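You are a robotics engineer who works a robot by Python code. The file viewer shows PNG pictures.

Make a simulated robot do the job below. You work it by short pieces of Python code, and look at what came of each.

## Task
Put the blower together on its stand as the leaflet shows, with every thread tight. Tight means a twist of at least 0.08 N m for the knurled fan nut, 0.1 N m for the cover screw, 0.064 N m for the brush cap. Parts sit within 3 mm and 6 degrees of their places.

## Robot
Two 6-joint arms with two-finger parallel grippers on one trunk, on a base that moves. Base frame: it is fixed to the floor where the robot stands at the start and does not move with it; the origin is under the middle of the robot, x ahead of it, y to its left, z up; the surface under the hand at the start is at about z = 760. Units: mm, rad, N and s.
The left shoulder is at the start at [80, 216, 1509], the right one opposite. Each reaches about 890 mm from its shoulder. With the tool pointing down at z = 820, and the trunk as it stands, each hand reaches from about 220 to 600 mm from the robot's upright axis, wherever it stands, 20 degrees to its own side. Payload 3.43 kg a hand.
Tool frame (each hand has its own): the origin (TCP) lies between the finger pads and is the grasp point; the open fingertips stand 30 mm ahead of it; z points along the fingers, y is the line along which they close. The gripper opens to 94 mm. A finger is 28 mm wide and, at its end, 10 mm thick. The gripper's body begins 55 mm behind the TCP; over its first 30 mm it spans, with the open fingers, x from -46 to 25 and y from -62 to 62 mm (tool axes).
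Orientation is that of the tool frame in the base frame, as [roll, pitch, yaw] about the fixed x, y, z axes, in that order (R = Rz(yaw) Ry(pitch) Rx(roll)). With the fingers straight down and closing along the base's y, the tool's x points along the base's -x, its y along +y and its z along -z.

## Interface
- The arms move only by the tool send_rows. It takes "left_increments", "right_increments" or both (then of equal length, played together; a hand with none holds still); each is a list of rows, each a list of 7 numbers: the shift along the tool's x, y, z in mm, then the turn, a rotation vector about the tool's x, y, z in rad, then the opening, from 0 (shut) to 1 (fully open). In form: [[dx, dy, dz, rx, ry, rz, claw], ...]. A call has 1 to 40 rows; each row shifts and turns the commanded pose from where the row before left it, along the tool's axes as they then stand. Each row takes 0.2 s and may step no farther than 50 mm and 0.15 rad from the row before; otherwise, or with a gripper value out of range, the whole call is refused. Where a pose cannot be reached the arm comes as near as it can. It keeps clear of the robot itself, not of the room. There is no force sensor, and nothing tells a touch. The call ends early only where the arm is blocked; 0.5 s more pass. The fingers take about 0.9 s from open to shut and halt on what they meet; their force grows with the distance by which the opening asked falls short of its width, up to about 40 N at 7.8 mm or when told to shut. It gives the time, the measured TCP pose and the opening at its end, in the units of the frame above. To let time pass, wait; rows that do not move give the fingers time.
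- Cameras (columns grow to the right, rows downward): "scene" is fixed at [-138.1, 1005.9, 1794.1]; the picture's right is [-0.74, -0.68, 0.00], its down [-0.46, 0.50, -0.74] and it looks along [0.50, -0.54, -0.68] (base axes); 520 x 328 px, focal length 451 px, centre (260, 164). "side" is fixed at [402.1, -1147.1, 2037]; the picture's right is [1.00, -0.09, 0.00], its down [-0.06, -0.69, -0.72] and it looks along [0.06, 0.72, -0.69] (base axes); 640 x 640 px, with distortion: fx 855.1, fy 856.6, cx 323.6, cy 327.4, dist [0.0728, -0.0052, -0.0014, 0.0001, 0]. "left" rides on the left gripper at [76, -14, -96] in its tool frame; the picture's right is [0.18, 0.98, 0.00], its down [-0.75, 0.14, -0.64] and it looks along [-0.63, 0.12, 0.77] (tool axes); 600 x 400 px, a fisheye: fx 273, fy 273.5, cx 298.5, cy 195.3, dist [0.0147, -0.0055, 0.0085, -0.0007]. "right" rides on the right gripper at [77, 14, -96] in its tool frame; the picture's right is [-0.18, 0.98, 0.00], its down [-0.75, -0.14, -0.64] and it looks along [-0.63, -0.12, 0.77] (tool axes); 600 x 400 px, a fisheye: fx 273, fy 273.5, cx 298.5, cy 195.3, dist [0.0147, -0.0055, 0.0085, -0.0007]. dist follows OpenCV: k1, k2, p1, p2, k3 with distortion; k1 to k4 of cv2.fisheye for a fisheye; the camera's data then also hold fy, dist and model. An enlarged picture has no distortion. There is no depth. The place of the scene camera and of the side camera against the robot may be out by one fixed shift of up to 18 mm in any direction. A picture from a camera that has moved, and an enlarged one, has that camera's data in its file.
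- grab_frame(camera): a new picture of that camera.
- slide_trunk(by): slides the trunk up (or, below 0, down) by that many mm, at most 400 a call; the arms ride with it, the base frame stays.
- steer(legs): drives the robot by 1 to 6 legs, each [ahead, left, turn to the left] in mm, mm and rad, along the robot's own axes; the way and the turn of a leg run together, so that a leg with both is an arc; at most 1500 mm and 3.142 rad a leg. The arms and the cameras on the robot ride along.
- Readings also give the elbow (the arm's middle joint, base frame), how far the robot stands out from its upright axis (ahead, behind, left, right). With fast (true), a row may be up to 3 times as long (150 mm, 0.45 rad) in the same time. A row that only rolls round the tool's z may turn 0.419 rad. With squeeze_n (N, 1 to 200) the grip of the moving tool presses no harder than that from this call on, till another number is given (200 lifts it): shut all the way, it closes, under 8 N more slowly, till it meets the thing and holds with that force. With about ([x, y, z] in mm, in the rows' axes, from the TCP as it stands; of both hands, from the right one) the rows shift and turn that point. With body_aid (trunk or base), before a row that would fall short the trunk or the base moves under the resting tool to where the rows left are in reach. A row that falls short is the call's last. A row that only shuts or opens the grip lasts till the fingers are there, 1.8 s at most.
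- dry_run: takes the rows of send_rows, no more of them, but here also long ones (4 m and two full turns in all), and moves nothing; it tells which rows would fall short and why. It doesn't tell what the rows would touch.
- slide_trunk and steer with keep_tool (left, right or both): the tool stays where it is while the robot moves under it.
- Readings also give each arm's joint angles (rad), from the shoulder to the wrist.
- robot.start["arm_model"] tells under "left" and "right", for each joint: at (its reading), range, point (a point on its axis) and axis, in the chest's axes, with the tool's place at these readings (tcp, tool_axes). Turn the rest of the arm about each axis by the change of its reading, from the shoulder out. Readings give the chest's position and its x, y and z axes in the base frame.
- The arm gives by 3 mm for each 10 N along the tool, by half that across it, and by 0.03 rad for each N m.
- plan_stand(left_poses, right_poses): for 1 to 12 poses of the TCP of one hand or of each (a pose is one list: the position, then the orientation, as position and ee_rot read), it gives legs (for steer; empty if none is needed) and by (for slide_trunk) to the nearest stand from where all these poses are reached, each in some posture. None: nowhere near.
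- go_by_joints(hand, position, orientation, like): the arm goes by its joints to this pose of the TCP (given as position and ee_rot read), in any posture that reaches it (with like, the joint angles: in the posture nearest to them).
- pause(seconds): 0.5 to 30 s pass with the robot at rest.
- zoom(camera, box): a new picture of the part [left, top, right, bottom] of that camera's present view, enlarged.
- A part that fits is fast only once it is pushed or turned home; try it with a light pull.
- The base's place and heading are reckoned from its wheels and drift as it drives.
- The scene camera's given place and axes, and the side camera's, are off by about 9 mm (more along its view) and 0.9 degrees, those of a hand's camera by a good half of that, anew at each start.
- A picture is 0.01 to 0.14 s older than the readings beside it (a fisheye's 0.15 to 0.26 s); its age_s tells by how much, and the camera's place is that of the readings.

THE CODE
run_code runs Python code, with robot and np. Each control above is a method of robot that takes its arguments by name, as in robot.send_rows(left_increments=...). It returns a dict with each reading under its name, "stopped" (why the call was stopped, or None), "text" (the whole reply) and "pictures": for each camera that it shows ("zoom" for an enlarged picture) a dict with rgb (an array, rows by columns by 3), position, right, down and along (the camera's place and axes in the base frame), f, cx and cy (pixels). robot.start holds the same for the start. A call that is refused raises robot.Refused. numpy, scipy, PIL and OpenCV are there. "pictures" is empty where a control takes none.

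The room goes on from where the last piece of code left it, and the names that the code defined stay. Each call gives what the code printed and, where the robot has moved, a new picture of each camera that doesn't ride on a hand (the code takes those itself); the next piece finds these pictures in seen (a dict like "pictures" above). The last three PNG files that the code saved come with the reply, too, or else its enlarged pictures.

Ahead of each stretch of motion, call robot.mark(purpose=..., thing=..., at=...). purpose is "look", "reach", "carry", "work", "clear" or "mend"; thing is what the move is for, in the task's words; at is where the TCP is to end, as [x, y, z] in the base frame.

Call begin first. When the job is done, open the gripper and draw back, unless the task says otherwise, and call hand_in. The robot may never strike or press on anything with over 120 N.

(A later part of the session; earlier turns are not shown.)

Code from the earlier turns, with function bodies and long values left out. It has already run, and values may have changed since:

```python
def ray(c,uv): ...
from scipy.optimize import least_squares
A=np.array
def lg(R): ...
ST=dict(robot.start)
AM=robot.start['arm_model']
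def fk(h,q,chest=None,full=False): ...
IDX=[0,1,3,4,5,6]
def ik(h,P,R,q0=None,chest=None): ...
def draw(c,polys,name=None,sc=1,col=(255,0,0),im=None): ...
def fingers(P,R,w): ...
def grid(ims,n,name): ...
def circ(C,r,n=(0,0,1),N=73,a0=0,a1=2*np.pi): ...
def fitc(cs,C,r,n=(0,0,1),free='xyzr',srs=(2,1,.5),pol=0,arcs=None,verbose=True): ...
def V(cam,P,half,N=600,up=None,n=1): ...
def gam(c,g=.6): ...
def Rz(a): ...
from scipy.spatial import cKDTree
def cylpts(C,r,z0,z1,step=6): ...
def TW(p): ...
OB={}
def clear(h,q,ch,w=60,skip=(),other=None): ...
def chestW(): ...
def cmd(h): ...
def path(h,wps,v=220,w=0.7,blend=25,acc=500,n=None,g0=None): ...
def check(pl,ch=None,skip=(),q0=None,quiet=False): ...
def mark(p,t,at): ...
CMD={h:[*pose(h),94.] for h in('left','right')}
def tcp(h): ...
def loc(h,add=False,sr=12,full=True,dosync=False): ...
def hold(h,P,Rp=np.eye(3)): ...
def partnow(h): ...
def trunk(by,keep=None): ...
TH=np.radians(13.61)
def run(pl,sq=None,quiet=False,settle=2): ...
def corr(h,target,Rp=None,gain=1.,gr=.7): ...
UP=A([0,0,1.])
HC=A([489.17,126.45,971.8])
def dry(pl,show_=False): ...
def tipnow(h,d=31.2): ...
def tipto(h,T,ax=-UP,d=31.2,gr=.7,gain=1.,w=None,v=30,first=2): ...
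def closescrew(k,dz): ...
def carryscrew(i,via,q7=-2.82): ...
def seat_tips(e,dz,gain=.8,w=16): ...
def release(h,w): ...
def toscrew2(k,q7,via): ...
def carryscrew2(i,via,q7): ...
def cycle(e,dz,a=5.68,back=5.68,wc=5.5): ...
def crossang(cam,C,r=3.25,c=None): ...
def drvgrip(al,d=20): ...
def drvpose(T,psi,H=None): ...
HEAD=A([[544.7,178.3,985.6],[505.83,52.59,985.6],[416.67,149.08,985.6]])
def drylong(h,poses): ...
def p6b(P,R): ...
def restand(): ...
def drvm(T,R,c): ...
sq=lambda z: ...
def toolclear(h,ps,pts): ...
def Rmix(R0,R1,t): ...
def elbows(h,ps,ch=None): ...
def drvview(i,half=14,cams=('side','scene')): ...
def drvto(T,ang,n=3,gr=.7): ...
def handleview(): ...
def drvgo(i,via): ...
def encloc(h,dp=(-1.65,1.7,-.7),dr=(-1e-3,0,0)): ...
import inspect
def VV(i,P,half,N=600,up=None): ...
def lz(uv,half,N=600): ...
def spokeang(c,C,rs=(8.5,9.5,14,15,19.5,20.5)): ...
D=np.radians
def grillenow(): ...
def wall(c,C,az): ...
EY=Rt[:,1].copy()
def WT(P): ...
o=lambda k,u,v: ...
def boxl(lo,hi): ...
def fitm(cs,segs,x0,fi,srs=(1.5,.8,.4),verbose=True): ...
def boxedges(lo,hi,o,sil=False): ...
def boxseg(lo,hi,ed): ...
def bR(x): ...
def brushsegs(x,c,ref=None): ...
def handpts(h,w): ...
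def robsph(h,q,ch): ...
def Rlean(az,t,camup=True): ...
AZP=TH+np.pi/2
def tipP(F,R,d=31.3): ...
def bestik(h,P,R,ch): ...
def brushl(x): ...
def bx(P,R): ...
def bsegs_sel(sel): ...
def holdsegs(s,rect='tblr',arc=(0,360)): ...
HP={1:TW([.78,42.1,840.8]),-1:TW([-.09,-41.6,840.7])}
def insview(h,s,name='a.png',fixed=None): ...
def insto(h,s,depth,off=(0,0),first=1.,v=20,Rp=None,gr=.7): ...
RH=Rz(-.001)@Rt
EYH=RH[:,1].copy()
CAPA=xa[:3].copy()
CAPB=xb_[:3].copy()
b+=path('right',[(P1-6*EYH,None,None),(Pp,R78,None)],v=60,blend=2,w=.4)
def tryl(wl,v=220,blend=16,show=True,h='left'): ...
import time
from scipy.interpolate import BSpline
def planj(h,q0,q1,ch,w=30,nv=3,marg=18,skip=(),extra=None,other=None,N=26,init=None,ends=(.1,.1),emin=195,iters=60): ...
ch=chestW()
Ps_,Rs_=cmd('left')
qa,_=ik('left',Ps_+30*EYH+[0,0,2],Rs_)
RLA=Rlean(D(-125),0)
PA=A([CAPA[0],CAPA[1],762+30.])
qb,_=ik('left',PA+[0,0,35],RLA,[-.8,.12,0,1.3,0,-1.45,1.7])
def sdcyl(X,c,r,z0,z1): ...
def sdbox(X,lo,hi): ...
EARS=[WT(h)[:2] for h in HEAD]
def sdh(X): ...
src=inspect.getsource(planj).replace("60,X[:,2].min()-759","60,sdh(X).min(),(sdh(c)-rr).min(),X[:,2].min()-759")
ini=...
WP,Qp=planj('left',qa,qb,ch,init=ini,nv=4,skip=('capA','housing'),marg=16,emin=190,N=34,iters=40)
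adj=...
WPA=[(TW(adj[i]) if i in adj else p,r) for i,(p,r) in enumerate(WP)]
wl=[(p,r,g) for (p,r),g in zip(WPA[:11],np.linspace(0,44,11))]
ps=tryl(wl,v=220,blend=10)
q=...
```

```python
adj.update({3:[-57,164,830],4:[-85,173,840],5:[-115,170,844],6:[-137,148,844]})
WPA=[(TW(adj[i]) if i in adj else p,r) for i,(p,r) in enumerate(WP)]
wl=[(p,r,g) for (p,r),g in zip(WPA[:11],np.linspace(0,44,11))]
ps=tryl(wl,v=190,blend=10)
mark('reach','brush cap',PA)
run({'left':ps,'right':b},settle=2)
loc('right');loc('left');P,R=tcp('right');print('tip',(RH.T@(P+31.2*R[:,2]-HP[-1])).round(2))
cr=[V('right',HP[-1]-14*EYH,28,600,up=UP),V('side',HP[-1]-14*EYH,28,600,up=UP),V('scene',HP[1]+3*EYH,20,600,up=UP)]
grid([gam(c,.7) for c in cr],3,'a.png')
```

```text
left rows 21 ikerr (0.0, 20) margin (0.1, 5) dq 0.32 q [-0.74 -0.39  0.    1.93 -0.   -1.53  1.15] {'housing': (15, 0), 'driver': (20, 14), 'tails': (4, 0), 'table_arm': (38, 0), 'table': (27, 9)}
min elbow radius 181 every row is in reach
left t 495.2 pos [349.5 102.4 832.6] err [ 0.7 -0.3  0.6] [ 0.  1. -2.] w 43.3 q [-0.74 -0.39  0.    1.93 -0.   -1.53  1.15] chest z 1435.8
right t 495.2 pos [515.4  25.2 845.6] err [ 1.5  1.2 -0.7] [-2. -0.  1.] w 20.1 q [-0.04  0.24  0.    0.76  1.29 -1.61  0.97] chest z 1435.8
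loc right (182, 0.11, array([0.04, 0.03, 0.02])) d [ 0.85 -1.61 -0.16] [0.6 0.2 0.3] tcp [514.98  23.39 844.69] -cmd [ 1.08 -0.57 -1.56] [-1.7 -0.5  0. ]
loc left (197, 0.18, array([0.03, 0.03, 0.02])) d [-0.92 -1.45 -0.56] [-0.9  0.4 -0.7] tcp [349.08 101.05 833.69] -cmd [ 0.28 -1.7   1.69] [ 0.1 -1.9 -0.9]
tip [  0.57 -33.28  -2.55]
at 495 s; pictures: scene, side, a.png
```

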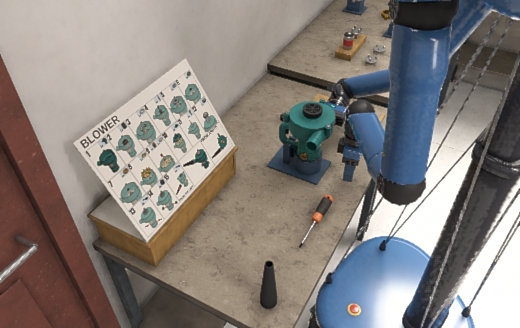

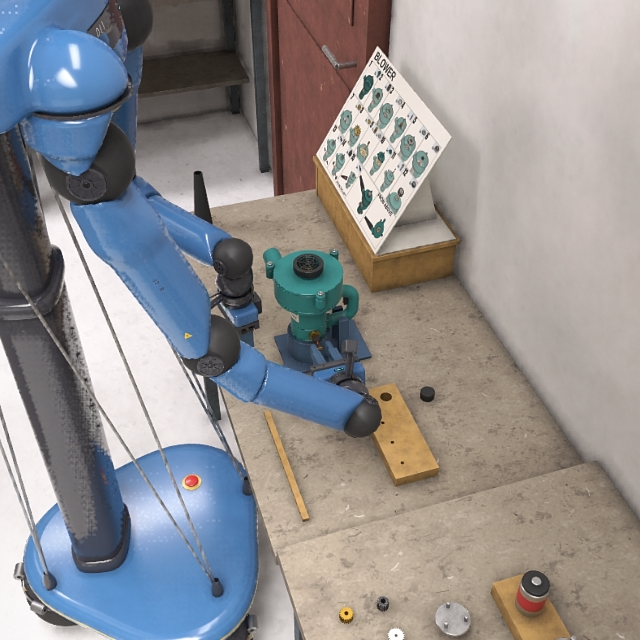

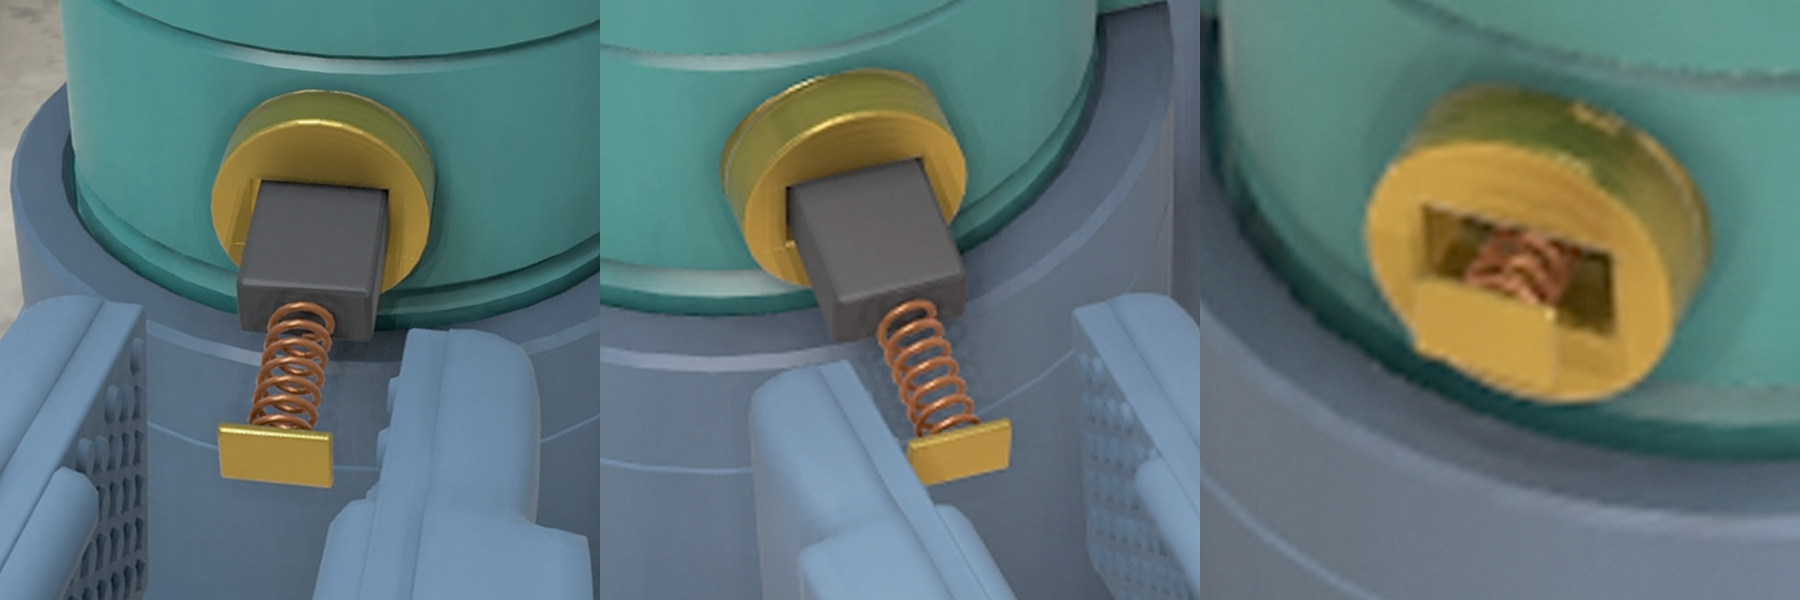

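```python
for c,uv in((cr[0],(276,456)),(cr[1],(359,454))):
    d=ray(c,uv);t=((HP[-1]-29.8*EYH)-c['position'])@EYH/(d@EYH);print((RH.T@(c['position']+t*d-HP[-1])).round(2))
P,R=cmd('right')
a=[(P,R,0),(P,R,0)]
CMD['right'][2]=0;a+=path('right',[(P+2.8*EYH,None,0),(P+14*EYH+[0,0,2.5],None,0),(P+29.4*EYH+[0,0,2.9],None,0)],v=22,blend=1);CMD['right'][2]=20
mark('work','brush',P+29*EYH)
run({'right':a},settle=3)
loc('right');P,R=tcp('right');print('tip',(RH.T@(P+31.2*R[:,2]-HP[-1])).round(2))
cr=[V('right',HP[-1]-5*EYH,24,600,up=UP),V('side',HP[-1]-5*EYH,24,600,up=UP),V('scene',HP[1]+3*EYH,20,600,up=UP)]
grid([draw(gam(c,.7),[A(q) for q in holdsegs(s)(np.r_[HP[s],0,0,0],None)]) for c,s in zip(cr,(-1,-1,1))],3,'a.png')
```

```text
[  0.19 -29.8   -5.49]
[  0.75 -29.8   -5.63]
right t 498.2 pos [508.6  51.7 848.5] err [ 1.6 -0.8 -0.7] [-5.  0. -0.] w 0.0 q [-0.11  0.21  0.    0.82  1.33 -1.56  1.02] chest z 1435.5
loc right (157, 0.11, array([0.04, 0.03, 0.03])) d [-0.25 -2.03 -0.21] [ 0.9 -2.8 -0.8] tcp [507.71  49.41 847.74] -cmd [ 0.7  -3.14 -1.42] [-1.3 -0.6 -1.4]
tip [-0.35 -6.28  0.51]
at 498 s; pictures: scene, side, a.png
```

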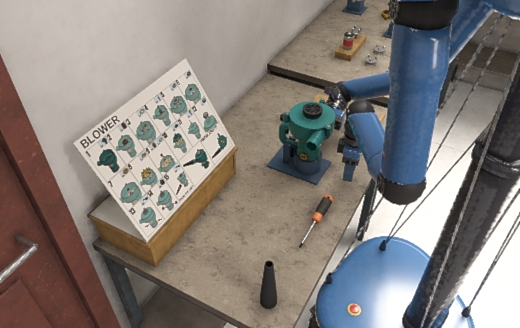

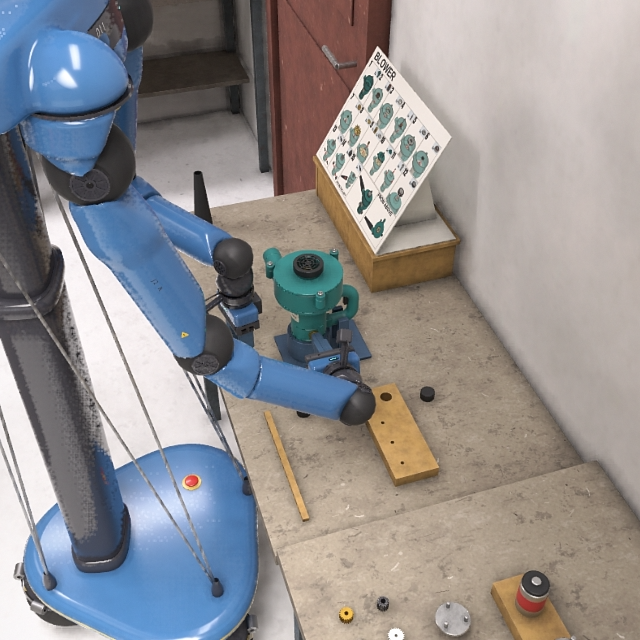

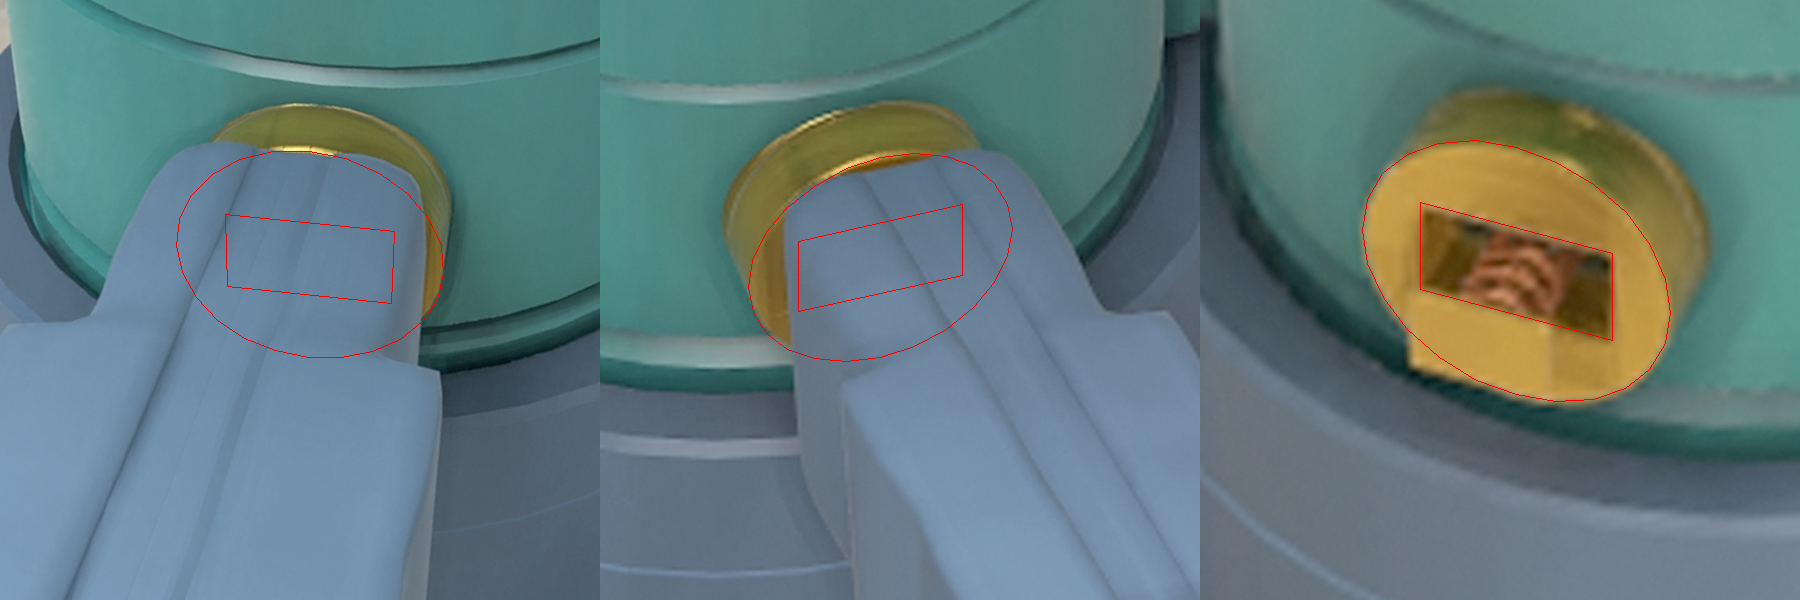

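```python
RRB=Rlean(AZP,0);PB=A([CAPB[0],CAPB[1],762+30.])
P1,R1=cmd('right')
wr=[(P1-30*EYH,None,None),(TW([70,-150,872]),Rmix(R1,RRB,.45),20),(PB+[0,0,80],RRB,44)]
b=path('right',wr,v=220,blend=18)
wl=[(p,r,44) for p,r in WPA[11:13]]+[(PA+[0,0,32],RLA,44),(PA+[0,0,8],None,None)]
a=path('left',wl,v=170,blend=10);P,R=cmd('left')
for dl in(0,5,8):
    pl={'left':[(P,R,44)]*dl+a,'right':b};check(pl)
print(dry(pl)['text'][:200])
```

```text
left rows 9 ikerr (0.0, 12) margin (0.46, 5) dq 0.11 q [-0.81  0.15  0.    1.29  0.   -1.44  1.76] {'housing': (24, 0), 'bar': (31, 4), 'capA': (8, 7), 'table': (9, 8), 'other': (15, 7)}
right rows 13 ikerr (0.0, 12) margin (0.39, 5) dq 0.14 q [-0.3   0.62  0.    0.8  -0.   -1.42  1.64] {'housing': (16, 0), 'block': (42, 1), 'capA': (50, 0), 'tails': (3, 0), 'table': (56, 0), 'other': (15, 7)}
left rows 14 ikerr (0.0, 13) margin (0.46, 5) dq 0.11 q [-0.81  0.15  0.    1.29  0.   -1.44  1.76] {'housing': (24, 5), 'bar': (31, 9), 'capA': (8, 12), 'table': (9, 13), 'other': (12, 11)}
right rows 13 ikerr (0.0, 13) margin (0.39, 5) dq 0.14 q [-0.3   0.62  0.    0.8  -0.   -1.42  1.64] {'housing': (16, 0), 'block': (42, 1), 'capA': (50, 0), 'tails': (3, 0), 'table': (56, 0), 'other': (12, 11)}
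left rows 17 ikerr (0.0, 16) margin (0.46, 5) dq 0.11 q [-0.81  0.15  0.    1.29  0.   -1.44  1.76] {'housing': (24, 8), 'bar': (31, 12), 'capA': (8, 15), 'table': (9, 16), 'other': (14, 14)}
right rows 13 ikerr (0.0, 16) margin (0.39, 5) dq 0.14 q [-0.3   0.62  0.    0.8  -0.   -1.42  1.64] {'housing': (16, 0), 'block': (42, 1), 'capA': (50, 0), 'tails': (3, 0), 'table': (56, 0), 'other': (14, 14)}
every row is in reach
at 498 s; pictures: scene, side
```

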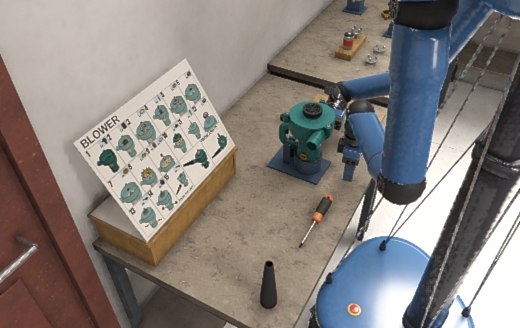

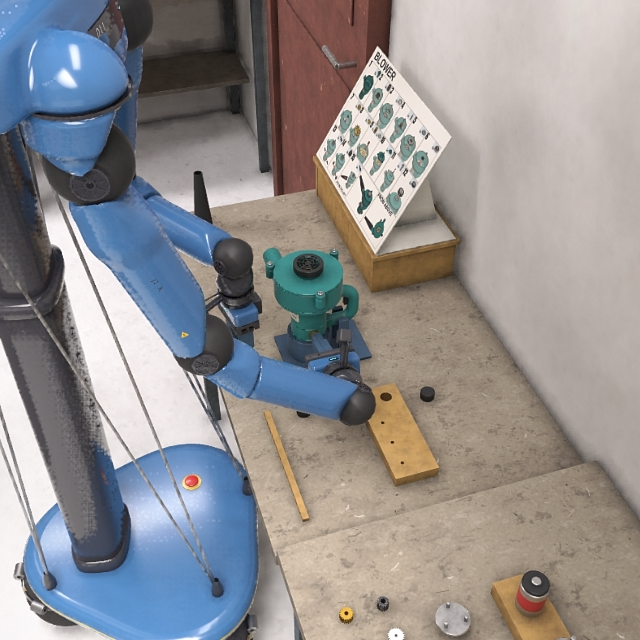

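```python
Pc=TW([0,0,820]);cc=[VV(i,Pc,55,600,up=UP) for i in(14,1,18)]
L=[circ(TW([0,0,z]),r) for z,r in((822,41),)]
C,r,_=fitc(cc,TW([0,0,822]),41,free='zr',srs=(3,1.5,.7),arcs=[(215,330),(30,160),(40,160)])
grid([draw(gam(c,.6),[circ(C,r)]) for c in cc],3,'a.png')
```

```text
C [489.17 126.45 823.09] r 42.95 tilt  res 0.102 inl 284 / 363
at 498 s; pictures: a.png
```

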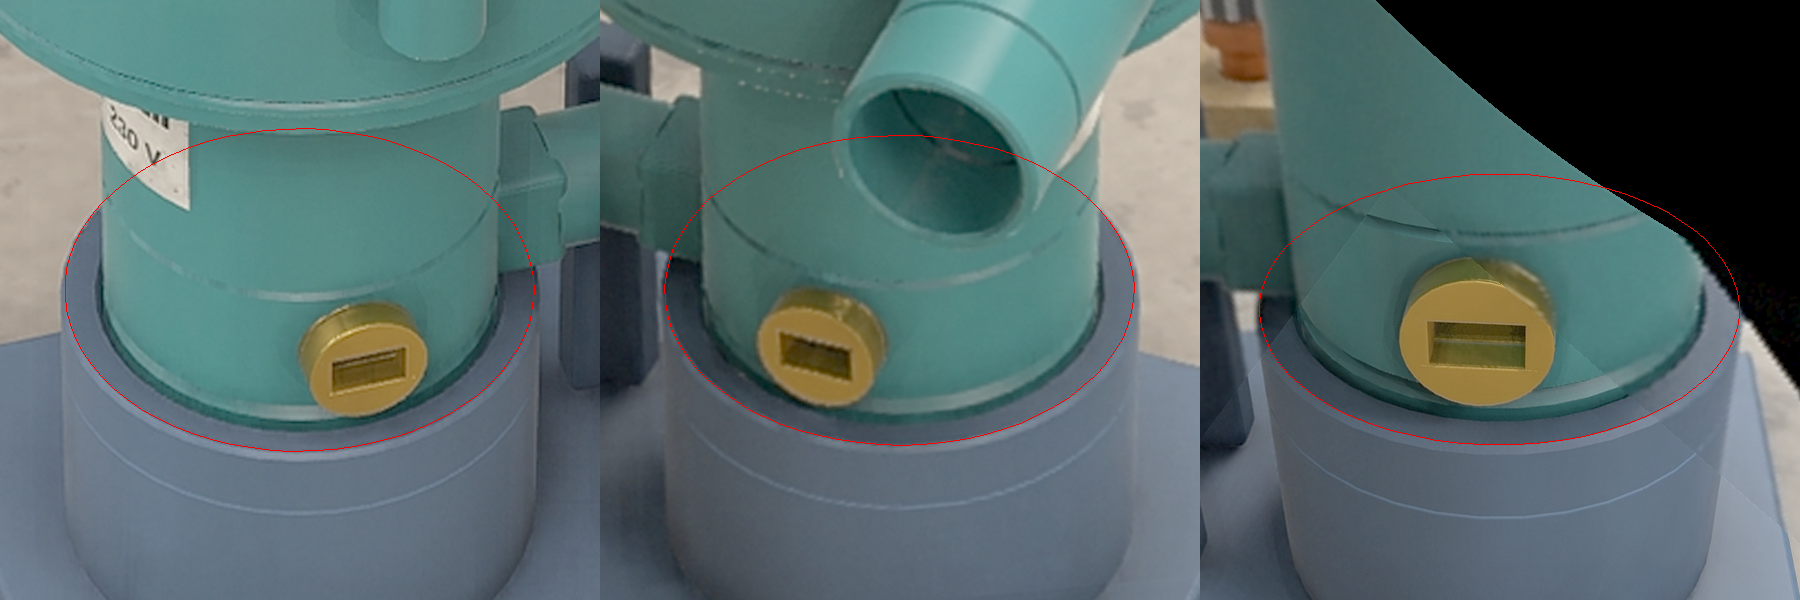

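```python
PA=A([CAPA[0],CAPA[1],799.6]);PB=A([CAPB[0],CAPB[1],799.6])
OB['housing']=np.vstack([OB['housing'],cylpts(HC,44,765,823,3),cylpts(HC,36,823,905,3)])
wr=[(P1-30*EYH,None,None),(TW([70,-165,875]),Rmix(R1,RRB,.45),20),(PB-52*EY+[0,0,88],RRB,44)]
b=path('right',wr,v=220,blend=18)
wl=[(p,r,44) for p,r in WPA[11:13]]+[(PA+[0,0,26],RLA,44),(PA+[0,0,6],None,None)]
a=path('left',wl,v=170,blend=10,n=13)
pl={'left':[(P,R,44)]*2+a,'right':b};check(pl);print(dry(pl)['text'][:200])
```

```text
left rows 15 ikerr (0.0, 14) margin (0.46, 5) dq 0.08 q [-0.81  0.14  0.    1.32  0.   -1.46  1.76] {'housing': (24, 2), 'bar': (30, 8), 'capA': (8, 13), 'table': (15, 14), 'other': (30, 12)}
right rows 13 ikerr (0.0, 14) margin (0.39, 5) dq 0.15 q [-0.21  0.6   0.    0.89 -0.   -1.48  1.55] {'housing': (15, 0), 'block': (42, 1), 'capA': (50, 0), 'tails': (3, 0), 'table': (56, 0), 'other': (30, 12)}
every row is in reach
at 498 s; pictures: scene, side
```

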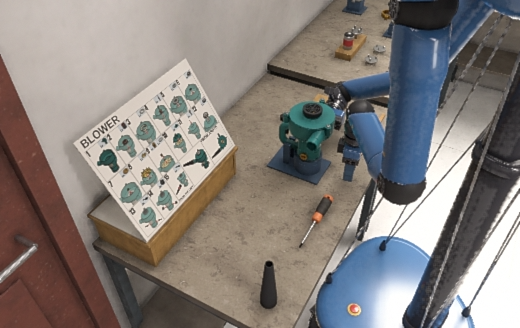

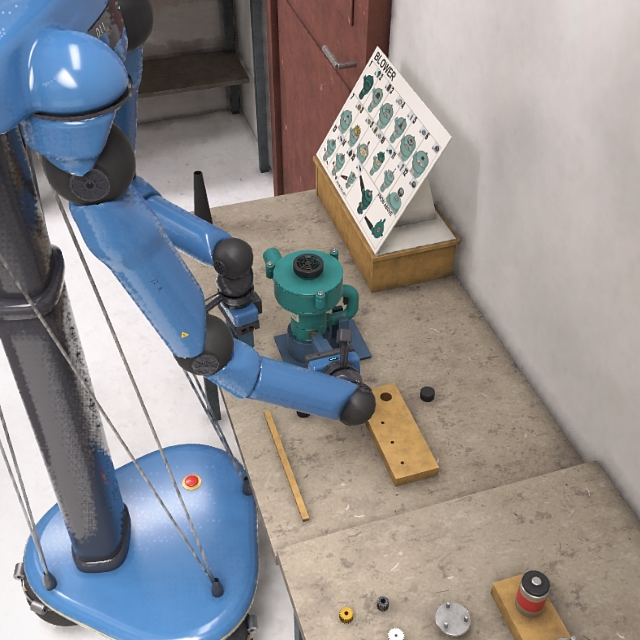

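```python
mark('reach','brush cap',PA)
run(pl,settle=3)
loc('left');loc('right')
c=V('left',CAPA,30,700);C,r,_=fitc(c,CAPA,13.6,free='xyr',srs=(1.5,.8,.4));P,R=tcp('left');print('tip',(P+30*R[:,2]-CAPA).round(2),R[:,2].round(4))
grid([draw(gam(c,.6),[circ(C,r)]+fingers(P,R,ST['left_grip_width'])),gam(V('side',HP[-1]-3*EYH,20,700,up=UP),.7)],2,'a.png')
```

```text
left t 502.6 pos [470.6 -43.8 805.8] err [ 2.5 -0.4  0.2] [ 3.  4. -4.] w 43.3 q [-0.81  0.15  0.    1.31  0.   -1.46  1.76] chest z 1435.5
right t 502.6 pos [730.3 -68.1 887.1] err [ 1.5  3.1 -0.5] [-3.  1. -5.] w 43.6 q [-0.21  0.6   0.    0.88 -0.   -1.48  1.55] chest z 1435.5
loc left (160, 0.17, array([0.02, 0.02, 0.02])) d [-0.92 -1.12 -0.06] [-0.7  0.1  0.3] tcp [468.98 -45.33 806.22] -cmd [ 0.85 -1.91  0.62] [ 0.1  2.5 -3.4]
loc right (225, 0.12, array([0.04, 0.03, 0.02])) d [-0.33 -0.71  0.43] [-0.7  0.9  0.6] tcp [729.63 -70.89 887.71] -cmd [0.83 0.33 0.11] [-1.5 -0.8 -3.7]
C [467.98 -43.42 776.22] r 13.84 tilt  res 0.108 inl 82 / 121
tip [ 0.78 -1.9   0.  ] [-0.003  0.    -1.   ]
at 503 s; pictures: scene, side, a.png
```

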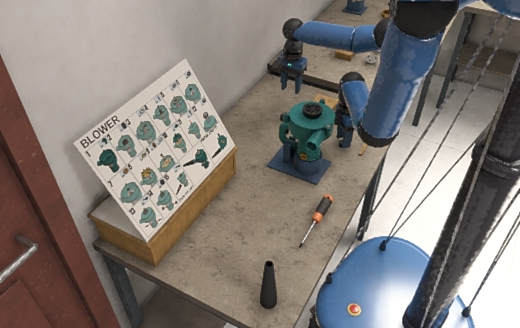

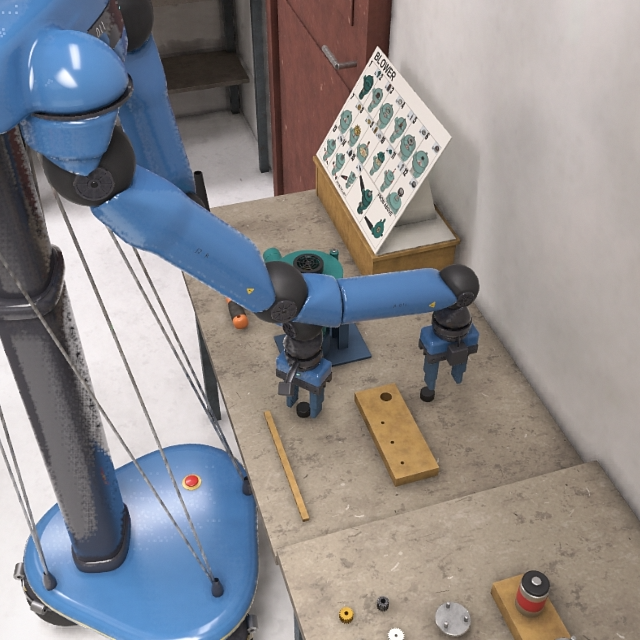

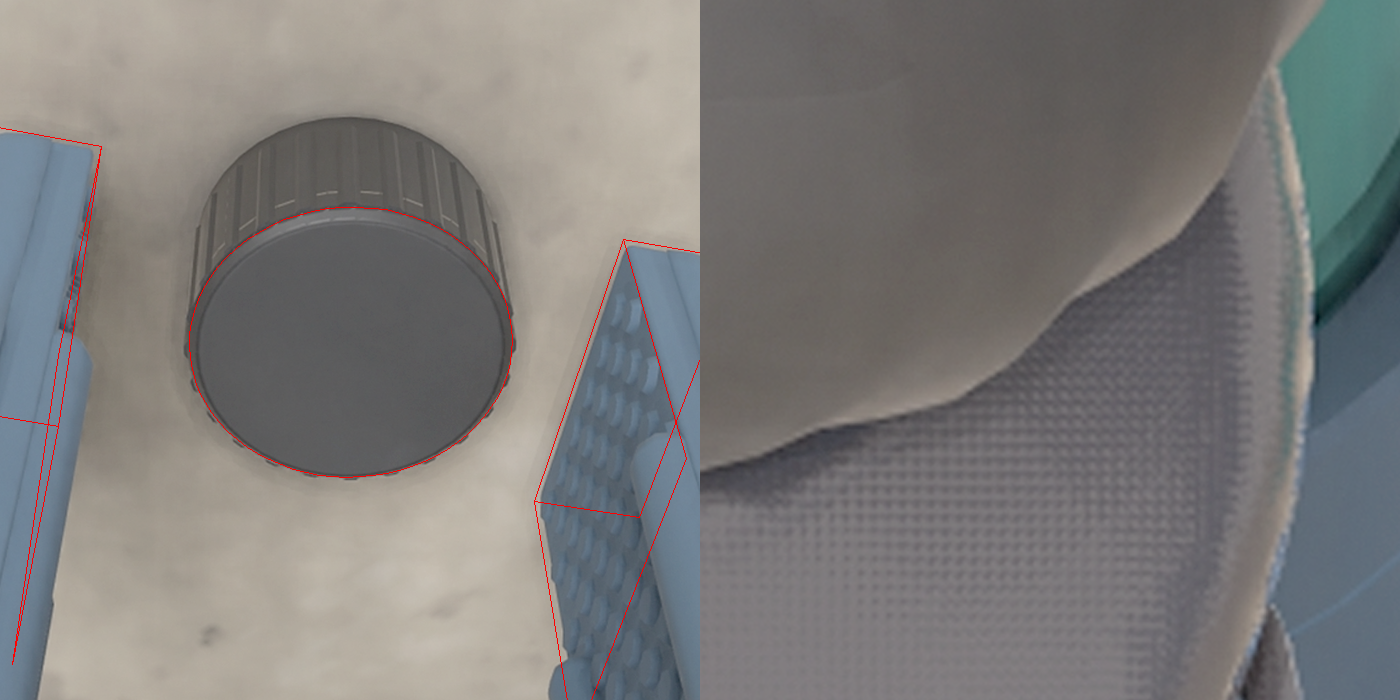

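```python
CAPA=A([468.05,-43.42,776.22])
ps=tipto('left',A([CAPA[0],CAPA[1],769.7]),d=30,w=38,gain=.9,v=30,first=3)
P,R,_=ps[-1];ps+=[(P,R,30),(P,R,22.5),(P,R,22.5)]
run({'left':ps},settle=2)
loc('left')
c=V('left',CAPA,30,700);C,r,_=fitc(c,CAPA,13.84,free='xy',srs=(1.5,.8,.4));P,R=tcp('left');print('tip',(P+30*R[:,2]-C).round(2),R[:,2].round(4))
hold('left',A([C[0],C[1],759.]));
draw(gam(c,.6),[circ(C,r),circ([C[0],C[1],759],13.84)]+fingers(P,R,ST['left_grip_width']),'a.png')
```

```text
left t 504.9 pos [469.5 -42.3 799.9] err [ 2.2 -0.6  0.8] [-4.  1. -3.] w 27.1 q [-0.81  0.14  0.    1.3   0.   -1.44  1.76] chest z 1435.5
loc left (164, 0.18, array([0.02, 0.02, 0.02])) d [ 0.4  -1.63  0.1 ] [-1.1  0.1 -1.3] tcp [467.95 -43.15 800.42] -cmd [ 0.64 -1.44  1.34] [-6.1 -0.4 -3.5]
C [467.81 -43.12 776.22] r 13.84 tilt  res 0.093 inl 87 / 121
tip [ 0.21 -0.21 -5.8 ] [ 0.002 -0.006 -1.   ]
hold left [-0.09  0.35 41.42] [ 0.004 -0.005 -1.   ]
at 505 s; pictures: scene, side, a.png
```

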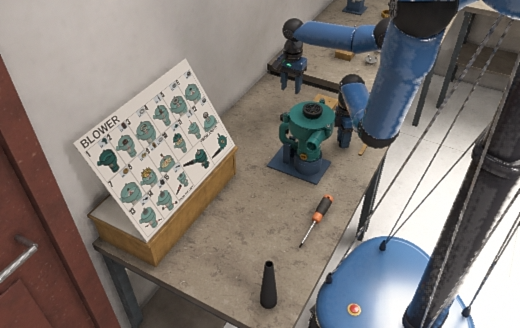

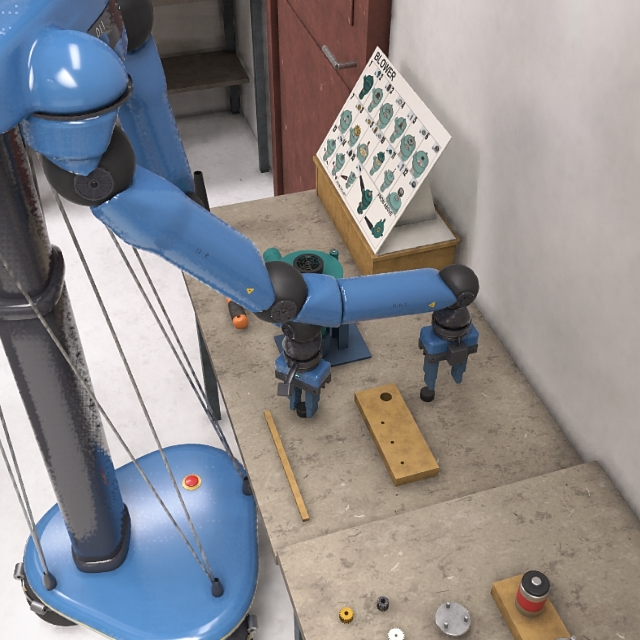

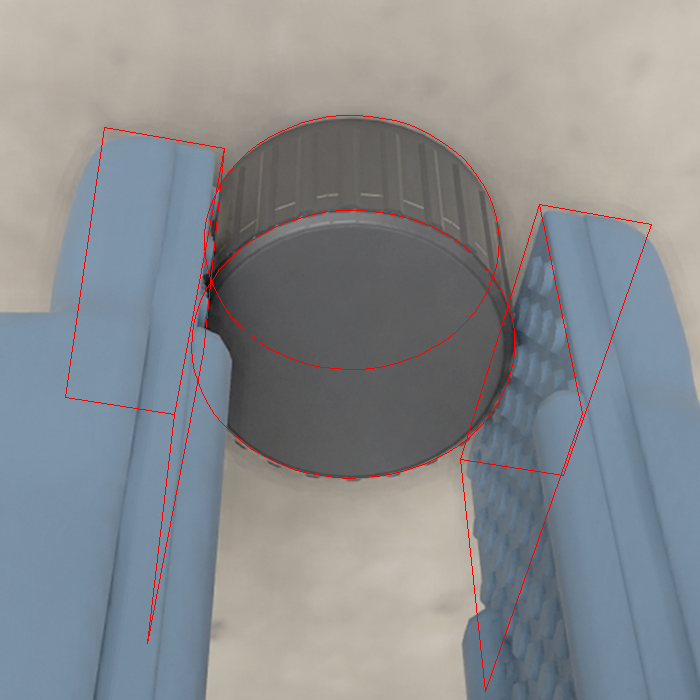

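```python
OB.pop('capA')
RLH=Rlean(np.arctan2(-EYH[1],-EYH[0]),D(90))
P,R=cmd('left');up_={1:4,2:8,3:9,4:8,5:8,6:8,7:8,8:7,9:5,10:3,11:2,12:2}
Pe=HP[1]+(41.4+17)*EYH
wl=[(P+[0,0,22],None,None)]+[(WPA[i][0]+[0,0,up_[i]]+(4*EY if i<3 else 0),WPA[i][1],None) for i in range(12,0,-1)]+[(Pe+10*EYH,RLH,None),(Pe,None,None)]
ps=tryl(wl,v=190,blend=9)
capp=np.vstack([circ([0,0,z],14,N=24) for z in(0,6,12,17)])
print(toolclear('left',ps,capp))
qs,e=check({'left':ps},quiet=True)
ch2=(chestW()[0]+[0,0,-47],chestW()[1]);print(ik('left',Pe,RLH,qs['left'],ch2))
```

```text
left rows 26 ikerr (0.0, 25) margin (0.09, 5) dq 0.3 q [ 0.66  0.11  0.    0.73  1.28 -1.88  0.8 ] {'housing': (17, 10), 'driver': (27, 11), 'bar': (33, 2), 'tails': (20, 25), 'table_arm': (38, 24), 'table': (19, 0), 'other': (39, 0)}
min elbow radius 182 every row is in reach
{'housing': np.float64(14.8), 'driver': np.float64(18.9), 'bar': np.float64(27.2), 'tails': np.float64(11.7), 'table': np.float64(8.6)}
(array([ 0.656, -0.025,  0.   ,  1.095,  1.357, -1.942,  1.03 ]), 5.3215279455615e-09)
at 505 s; pictures: scene, side
```

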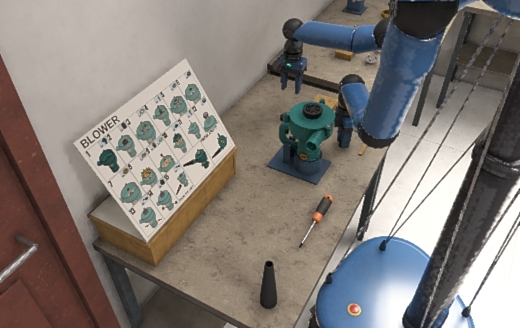

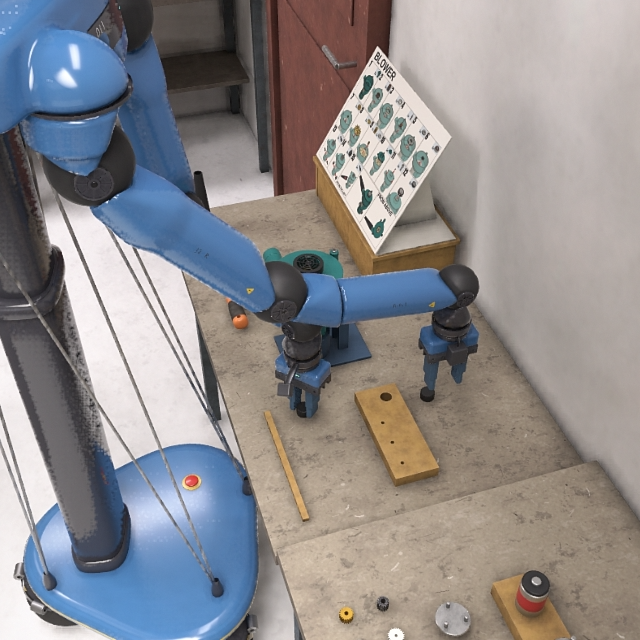

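```python
P1,R1=cmd('right')
b=[(P1,R1,44)]*7+path('right',[(PB+[0,0,47+18],None,None)],v=60)
pl={'left':ps,'right':b};check(pl)
mark('carry','brush cap',Pe)
run(pl,settle=1)
trunk(-47,keep='left')
loc('left');loc('right')
Pc_,Rc_=partnow('left');print('mouth - holder',(RH.T@(Pc_-HP[1])).round(2),(RH.T@Rc_[:,2]).round(3))
cs=[V('left',HP[1]+12*EYH,30,600,up=UP),V('scene',HP[1]+12*EYH,30,600,up=UP),V('side',HP[-1]-3*EYH,20,600,up=UP),V('right',CAPB,30,600)]
capl=lambda P,n:[circ(P,13.84,n),circ(P+17.2*n,13.84,n)]
grid([draw(gam(c,.7),capl(Pc_,Rc_[:,2])+[A(q) for q in holdsegs(1)(np.r_[HP[1],0,0,0],None)]) for c in cs[:2]]+[gam(cs[2],.7),draw(gam(cs[3],.7),[circ(CAPB,13.84)])],2,'a.png')
```

```text
left rows 26 ikerr (0.0, 25) margin (0.09, 5) dq 0.3 q [ 0.66  0.11  0.    0.73  1.28 -1.88  0.8 ] {'housing': (17, 10), 'driver': (27, 11), 'bar': (33, 2), 'tails': (20, 25), 'table_arm': (38, 24), 'table': (19, 0), 'other': (39, 0)}
right rows 13 ikerr (0.0, 25) margin (0.52, 5) dq 0.03 q [-0.3   0.63  0.    0.75  0.   -1.38  1.64] {'block': (56, 12), 'capB': (59, 12), 'other': (39, 0)}
left t 510.5 pos [466.4 223.6 842.2] err [0.2 0.2 1.4] [-2.  0. -2.] w 27.1 q [ 0.65  0.11  0.    0.75  1.28 -1.89  0.81] chest z 1435.5
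right t 510.5 pos [718.2 -18.2 865.6] err [1.6 2.5 1. ] [-3.  1. -5.] w 43.6 q [-0.3   0.64  0.    0.75 -0.   -1.38  1.65] chest z 1435.5
left t 511.9 pos [466.2 223.6 842.5] err [0.  0.2 1.7] [ 2. -0. -0.] w 27.1 q [ 0.66 -0.02  0.    1.1   1.36 -1.94  1.03] chest z 1388.7
right t 511.9 pos [717.2 -19.8 816.9] err [ 0.6  0.9 -0.9] [-3.  1. -5.] w 43.6 q [-0.3   0.64  0.    0.74 -0.   -1.37  1.65] chest z 1388.7
loc left (185, 0.12, array([0.04, 0.03, 0.03])) d [-1.04 -0.94 -1.2 ] [0.9 1.5 0.1] tcp [466.6  224.43 841.49] -cmd [0.47 1.02 0.69] [ 1.5  1.  -2.4]
loc right (153, 0.13, array([0.03, 0.02, 0.02])) d [-0.07 -1.03  0.45] [ 1.  -0.8  1.3] tcp [716.83 -19.55 818.58] -cmd [0.26 1.13 0.78] [-0.7  0.  -4.1]
mouth - holder [ 0.24 17.87  0.53] [0.008 1.    0.005]
at 512 s; pictures: scene, side, a.png
```

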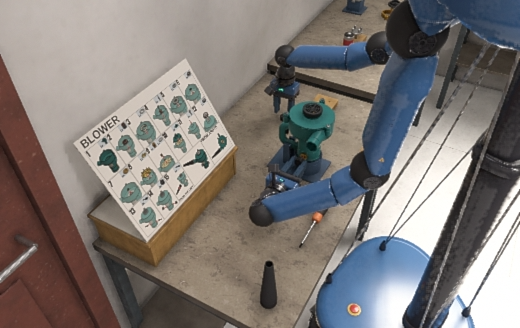

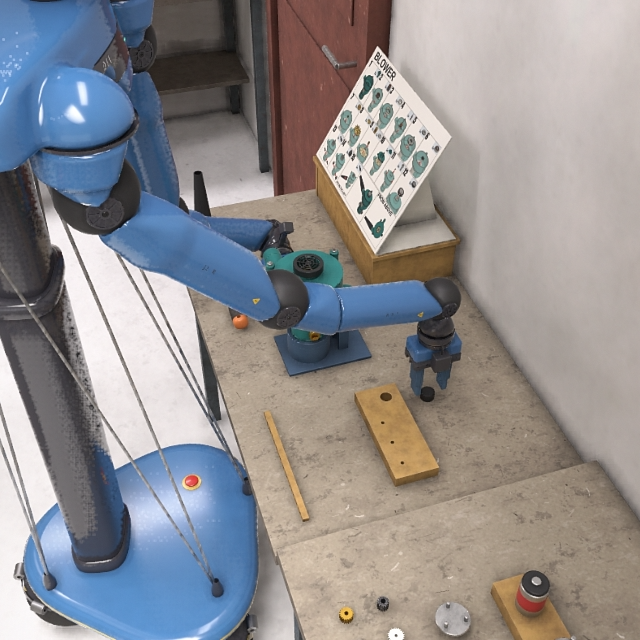

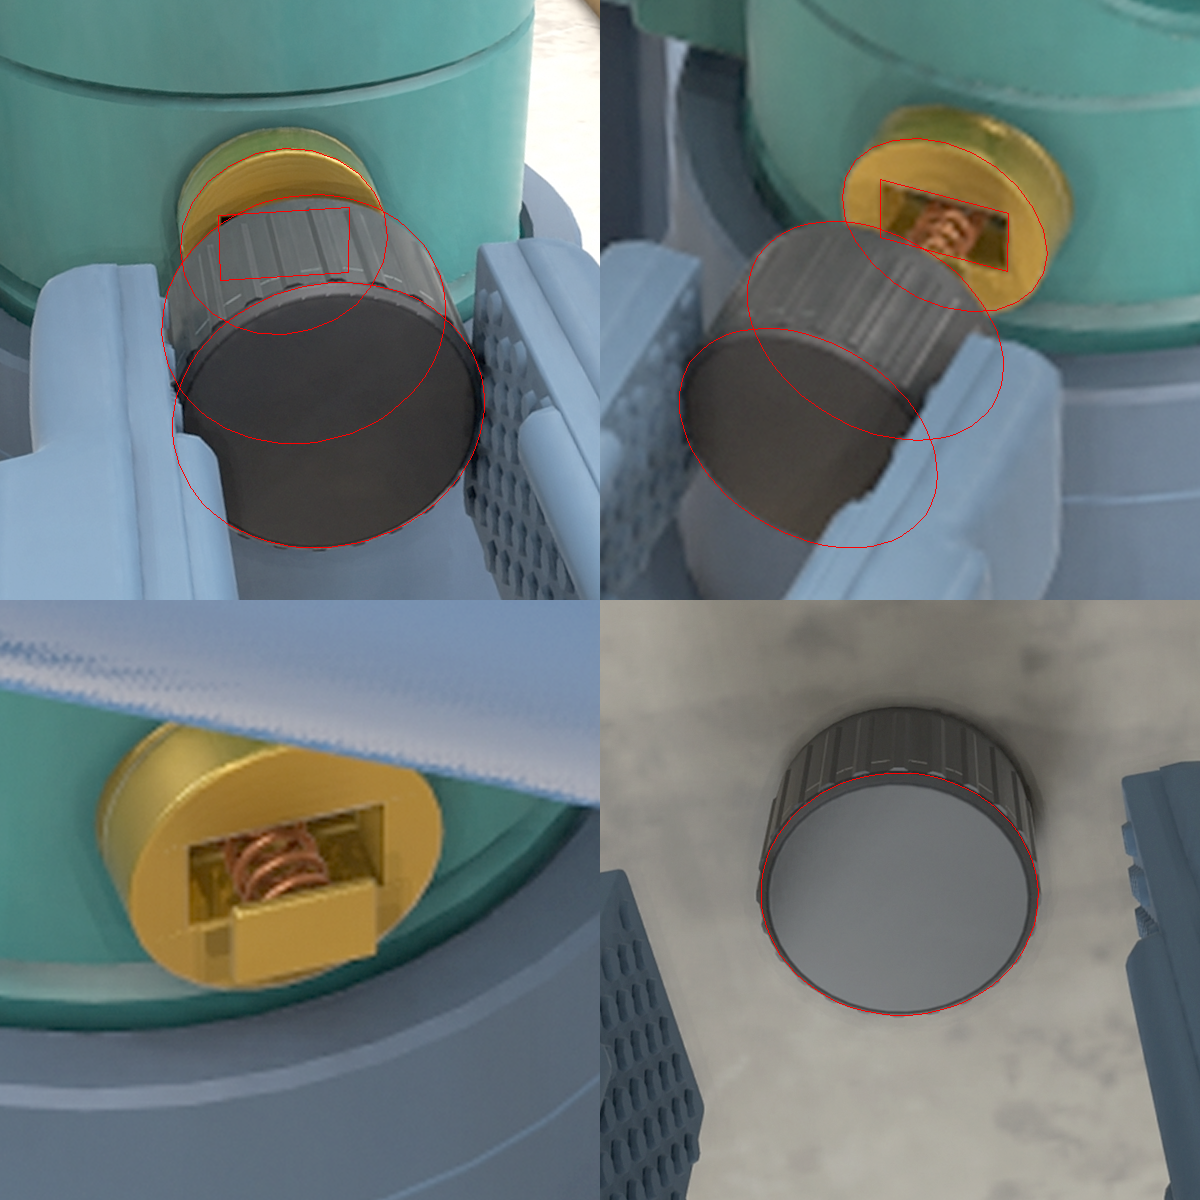

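```python
def hfit(s,cams,arcs,rects):
    cs=[V(c,HP[s],20,600,up=UP) for c in cams];fs={c:holdsegs(s,r,a) for c,a,r in zip(cams,arcs,rects)}
    x=fitm(cs,lambda x,c,ref=None:fs[c['cam']](x,c),np.r_[HP[s],0,0,0],[0,1],srs=(1.2,.7,.4),verbose=False)
    print('holder',s,WT(x[:3]).round(2),'moved',(RH.T@(x[:3]-HP[s])).round(2));return x[:3]
HP[1]=hfit(1,['left','scene'],[(30,135),(-15,195)],['','tl'])
HP[-1]=hfit(-1,['side'],[(150,255)],['tlr'])
yw=np.arctan2(*(HP[1]-HP[-1])[[1,0]])-np.pi/2;RH=Rz(yw);EYH=RH[:,1].copy();EXH=RH[:,0].copy();print(yw-TH,np.linalg.norm(HP[1]-HP[-1]))
def capto(h,s,depth,first=2.,v=20,gr=.7,off=(0,0)):
    P1,R1=corr(h,HP[s]-s*depth*EYH+off[0]*EXH+[0,0,off[1]],s*EYH,gr=gr);P0=cmd(h)[0];da=((P1-P0)@EYH)*EYH;L=np.linalg.norm(da)
    return path(h,[(P1-da+da/L*min(first,L),R1,None),(P1,None,None)],v=v,blend=.5)
def capview(h,s,name='a.png'):
    loc(h);P,R=partnow(h);print('mouth - holder',(RH.T@(P-HP[s])).round(2),(RH.T@R[:,2]).round(3))
    cs=[V(c,HP[s]+6*s*EYH,26,700,up=UP) for c in(h,'scene' if s>0 else 'side')]
    grid([draw(gam(c,.7),capl(P,R[:,2])+[circ(HP[s],11,EYH)]) for c in cs],2,name);return cs
a=capto('left',1,-2.,first=5,v=30)
b=tipto('right',A([CAPB[0],CAPB[1],769.6]),d=30,w=38,gain=.9,v=45,first=8)
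P,R,_=b[-1];b+=[(P,R,30),(P,R,22.5),(P,R,22.5)]
mark('reach','brush cap',PB)
run({'left':a,'right':b},settle=2)
capview('left',1)
loc('right');c=V('right',CAPB,30,700);C,r,_=fitc(c,CAPB,13.84,free='xy',srs=(1.5,.8,.4));P,R=tcp('right');print('tip',(P+30*R[:,2]-C).round(2),R[:,2].round(4))
hold('right',A([C[0],C[1],759.]));
draw(gam(c,.6),[circ(C,r),circ([C[0],C[1],759],13.84)]+fingers(P,R,ST['right_grip_width']),'b.png')
```

```text
holder 1 [  0.3   41.54 840.8 ] moved [-0.07  0.29  0.  ]
holder -1 [  0.42 -42.19 840.7 ] moved [0.1  0.26 0.  ]
0.0014282376319848522 83.73267288688238
left t 514.3 pos [469.6 208.3 841.3] err [0.4 0.2 1.2] [ 6.  1. -1.] w 27.1 q [ 0.61 -0.05  0.    1.12  1.38 -1.9   1.04] chest z 1388.7
right t 514.3 pos [717.7 -20.3 798.3] err [ 1.3  1.4 -0.5] [-4.  2. -5.] w 26.7 q [-0.3   0.68  0.    0.6  -0.   -1.28  1.65] chest z 1388.7
loc left (205, 0.11, array([0.04, 0.03, 0.03])) d [-1.67 -0.96 -1.18] [-0.4  1.1  0.4] tcp [468.73 208.8  840.62] -cmd [-0.46  0.68  0.51] [ 2.9  1.7 -0.6]
mouth - holder [-0.91  1.88 -0.25] [0.001 1.    0.003]
loc right (130, 0.12, array([0.03, 0.02, 0.02])) d [-0.42  0.68 -0.33] [1.3 0.7 1.2] tcp [716.41 -20.75 798.08] -cmd [ 0.08  0.95 -0.74] [-2.   2.2 -4.2]
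C [716.15 -20.48 776.05] r 13.84 tilt  res 0.097 inl 70 / 121
tip [ 0.19 -0.31 -7.97] [-0.002 -0.002 -1.   ]
hold right [ 0.35 -0.09 39.08] [-0.001 -0.002 -1.   ]
at 514 s; pictures: scene, side, a.png, b.png
```

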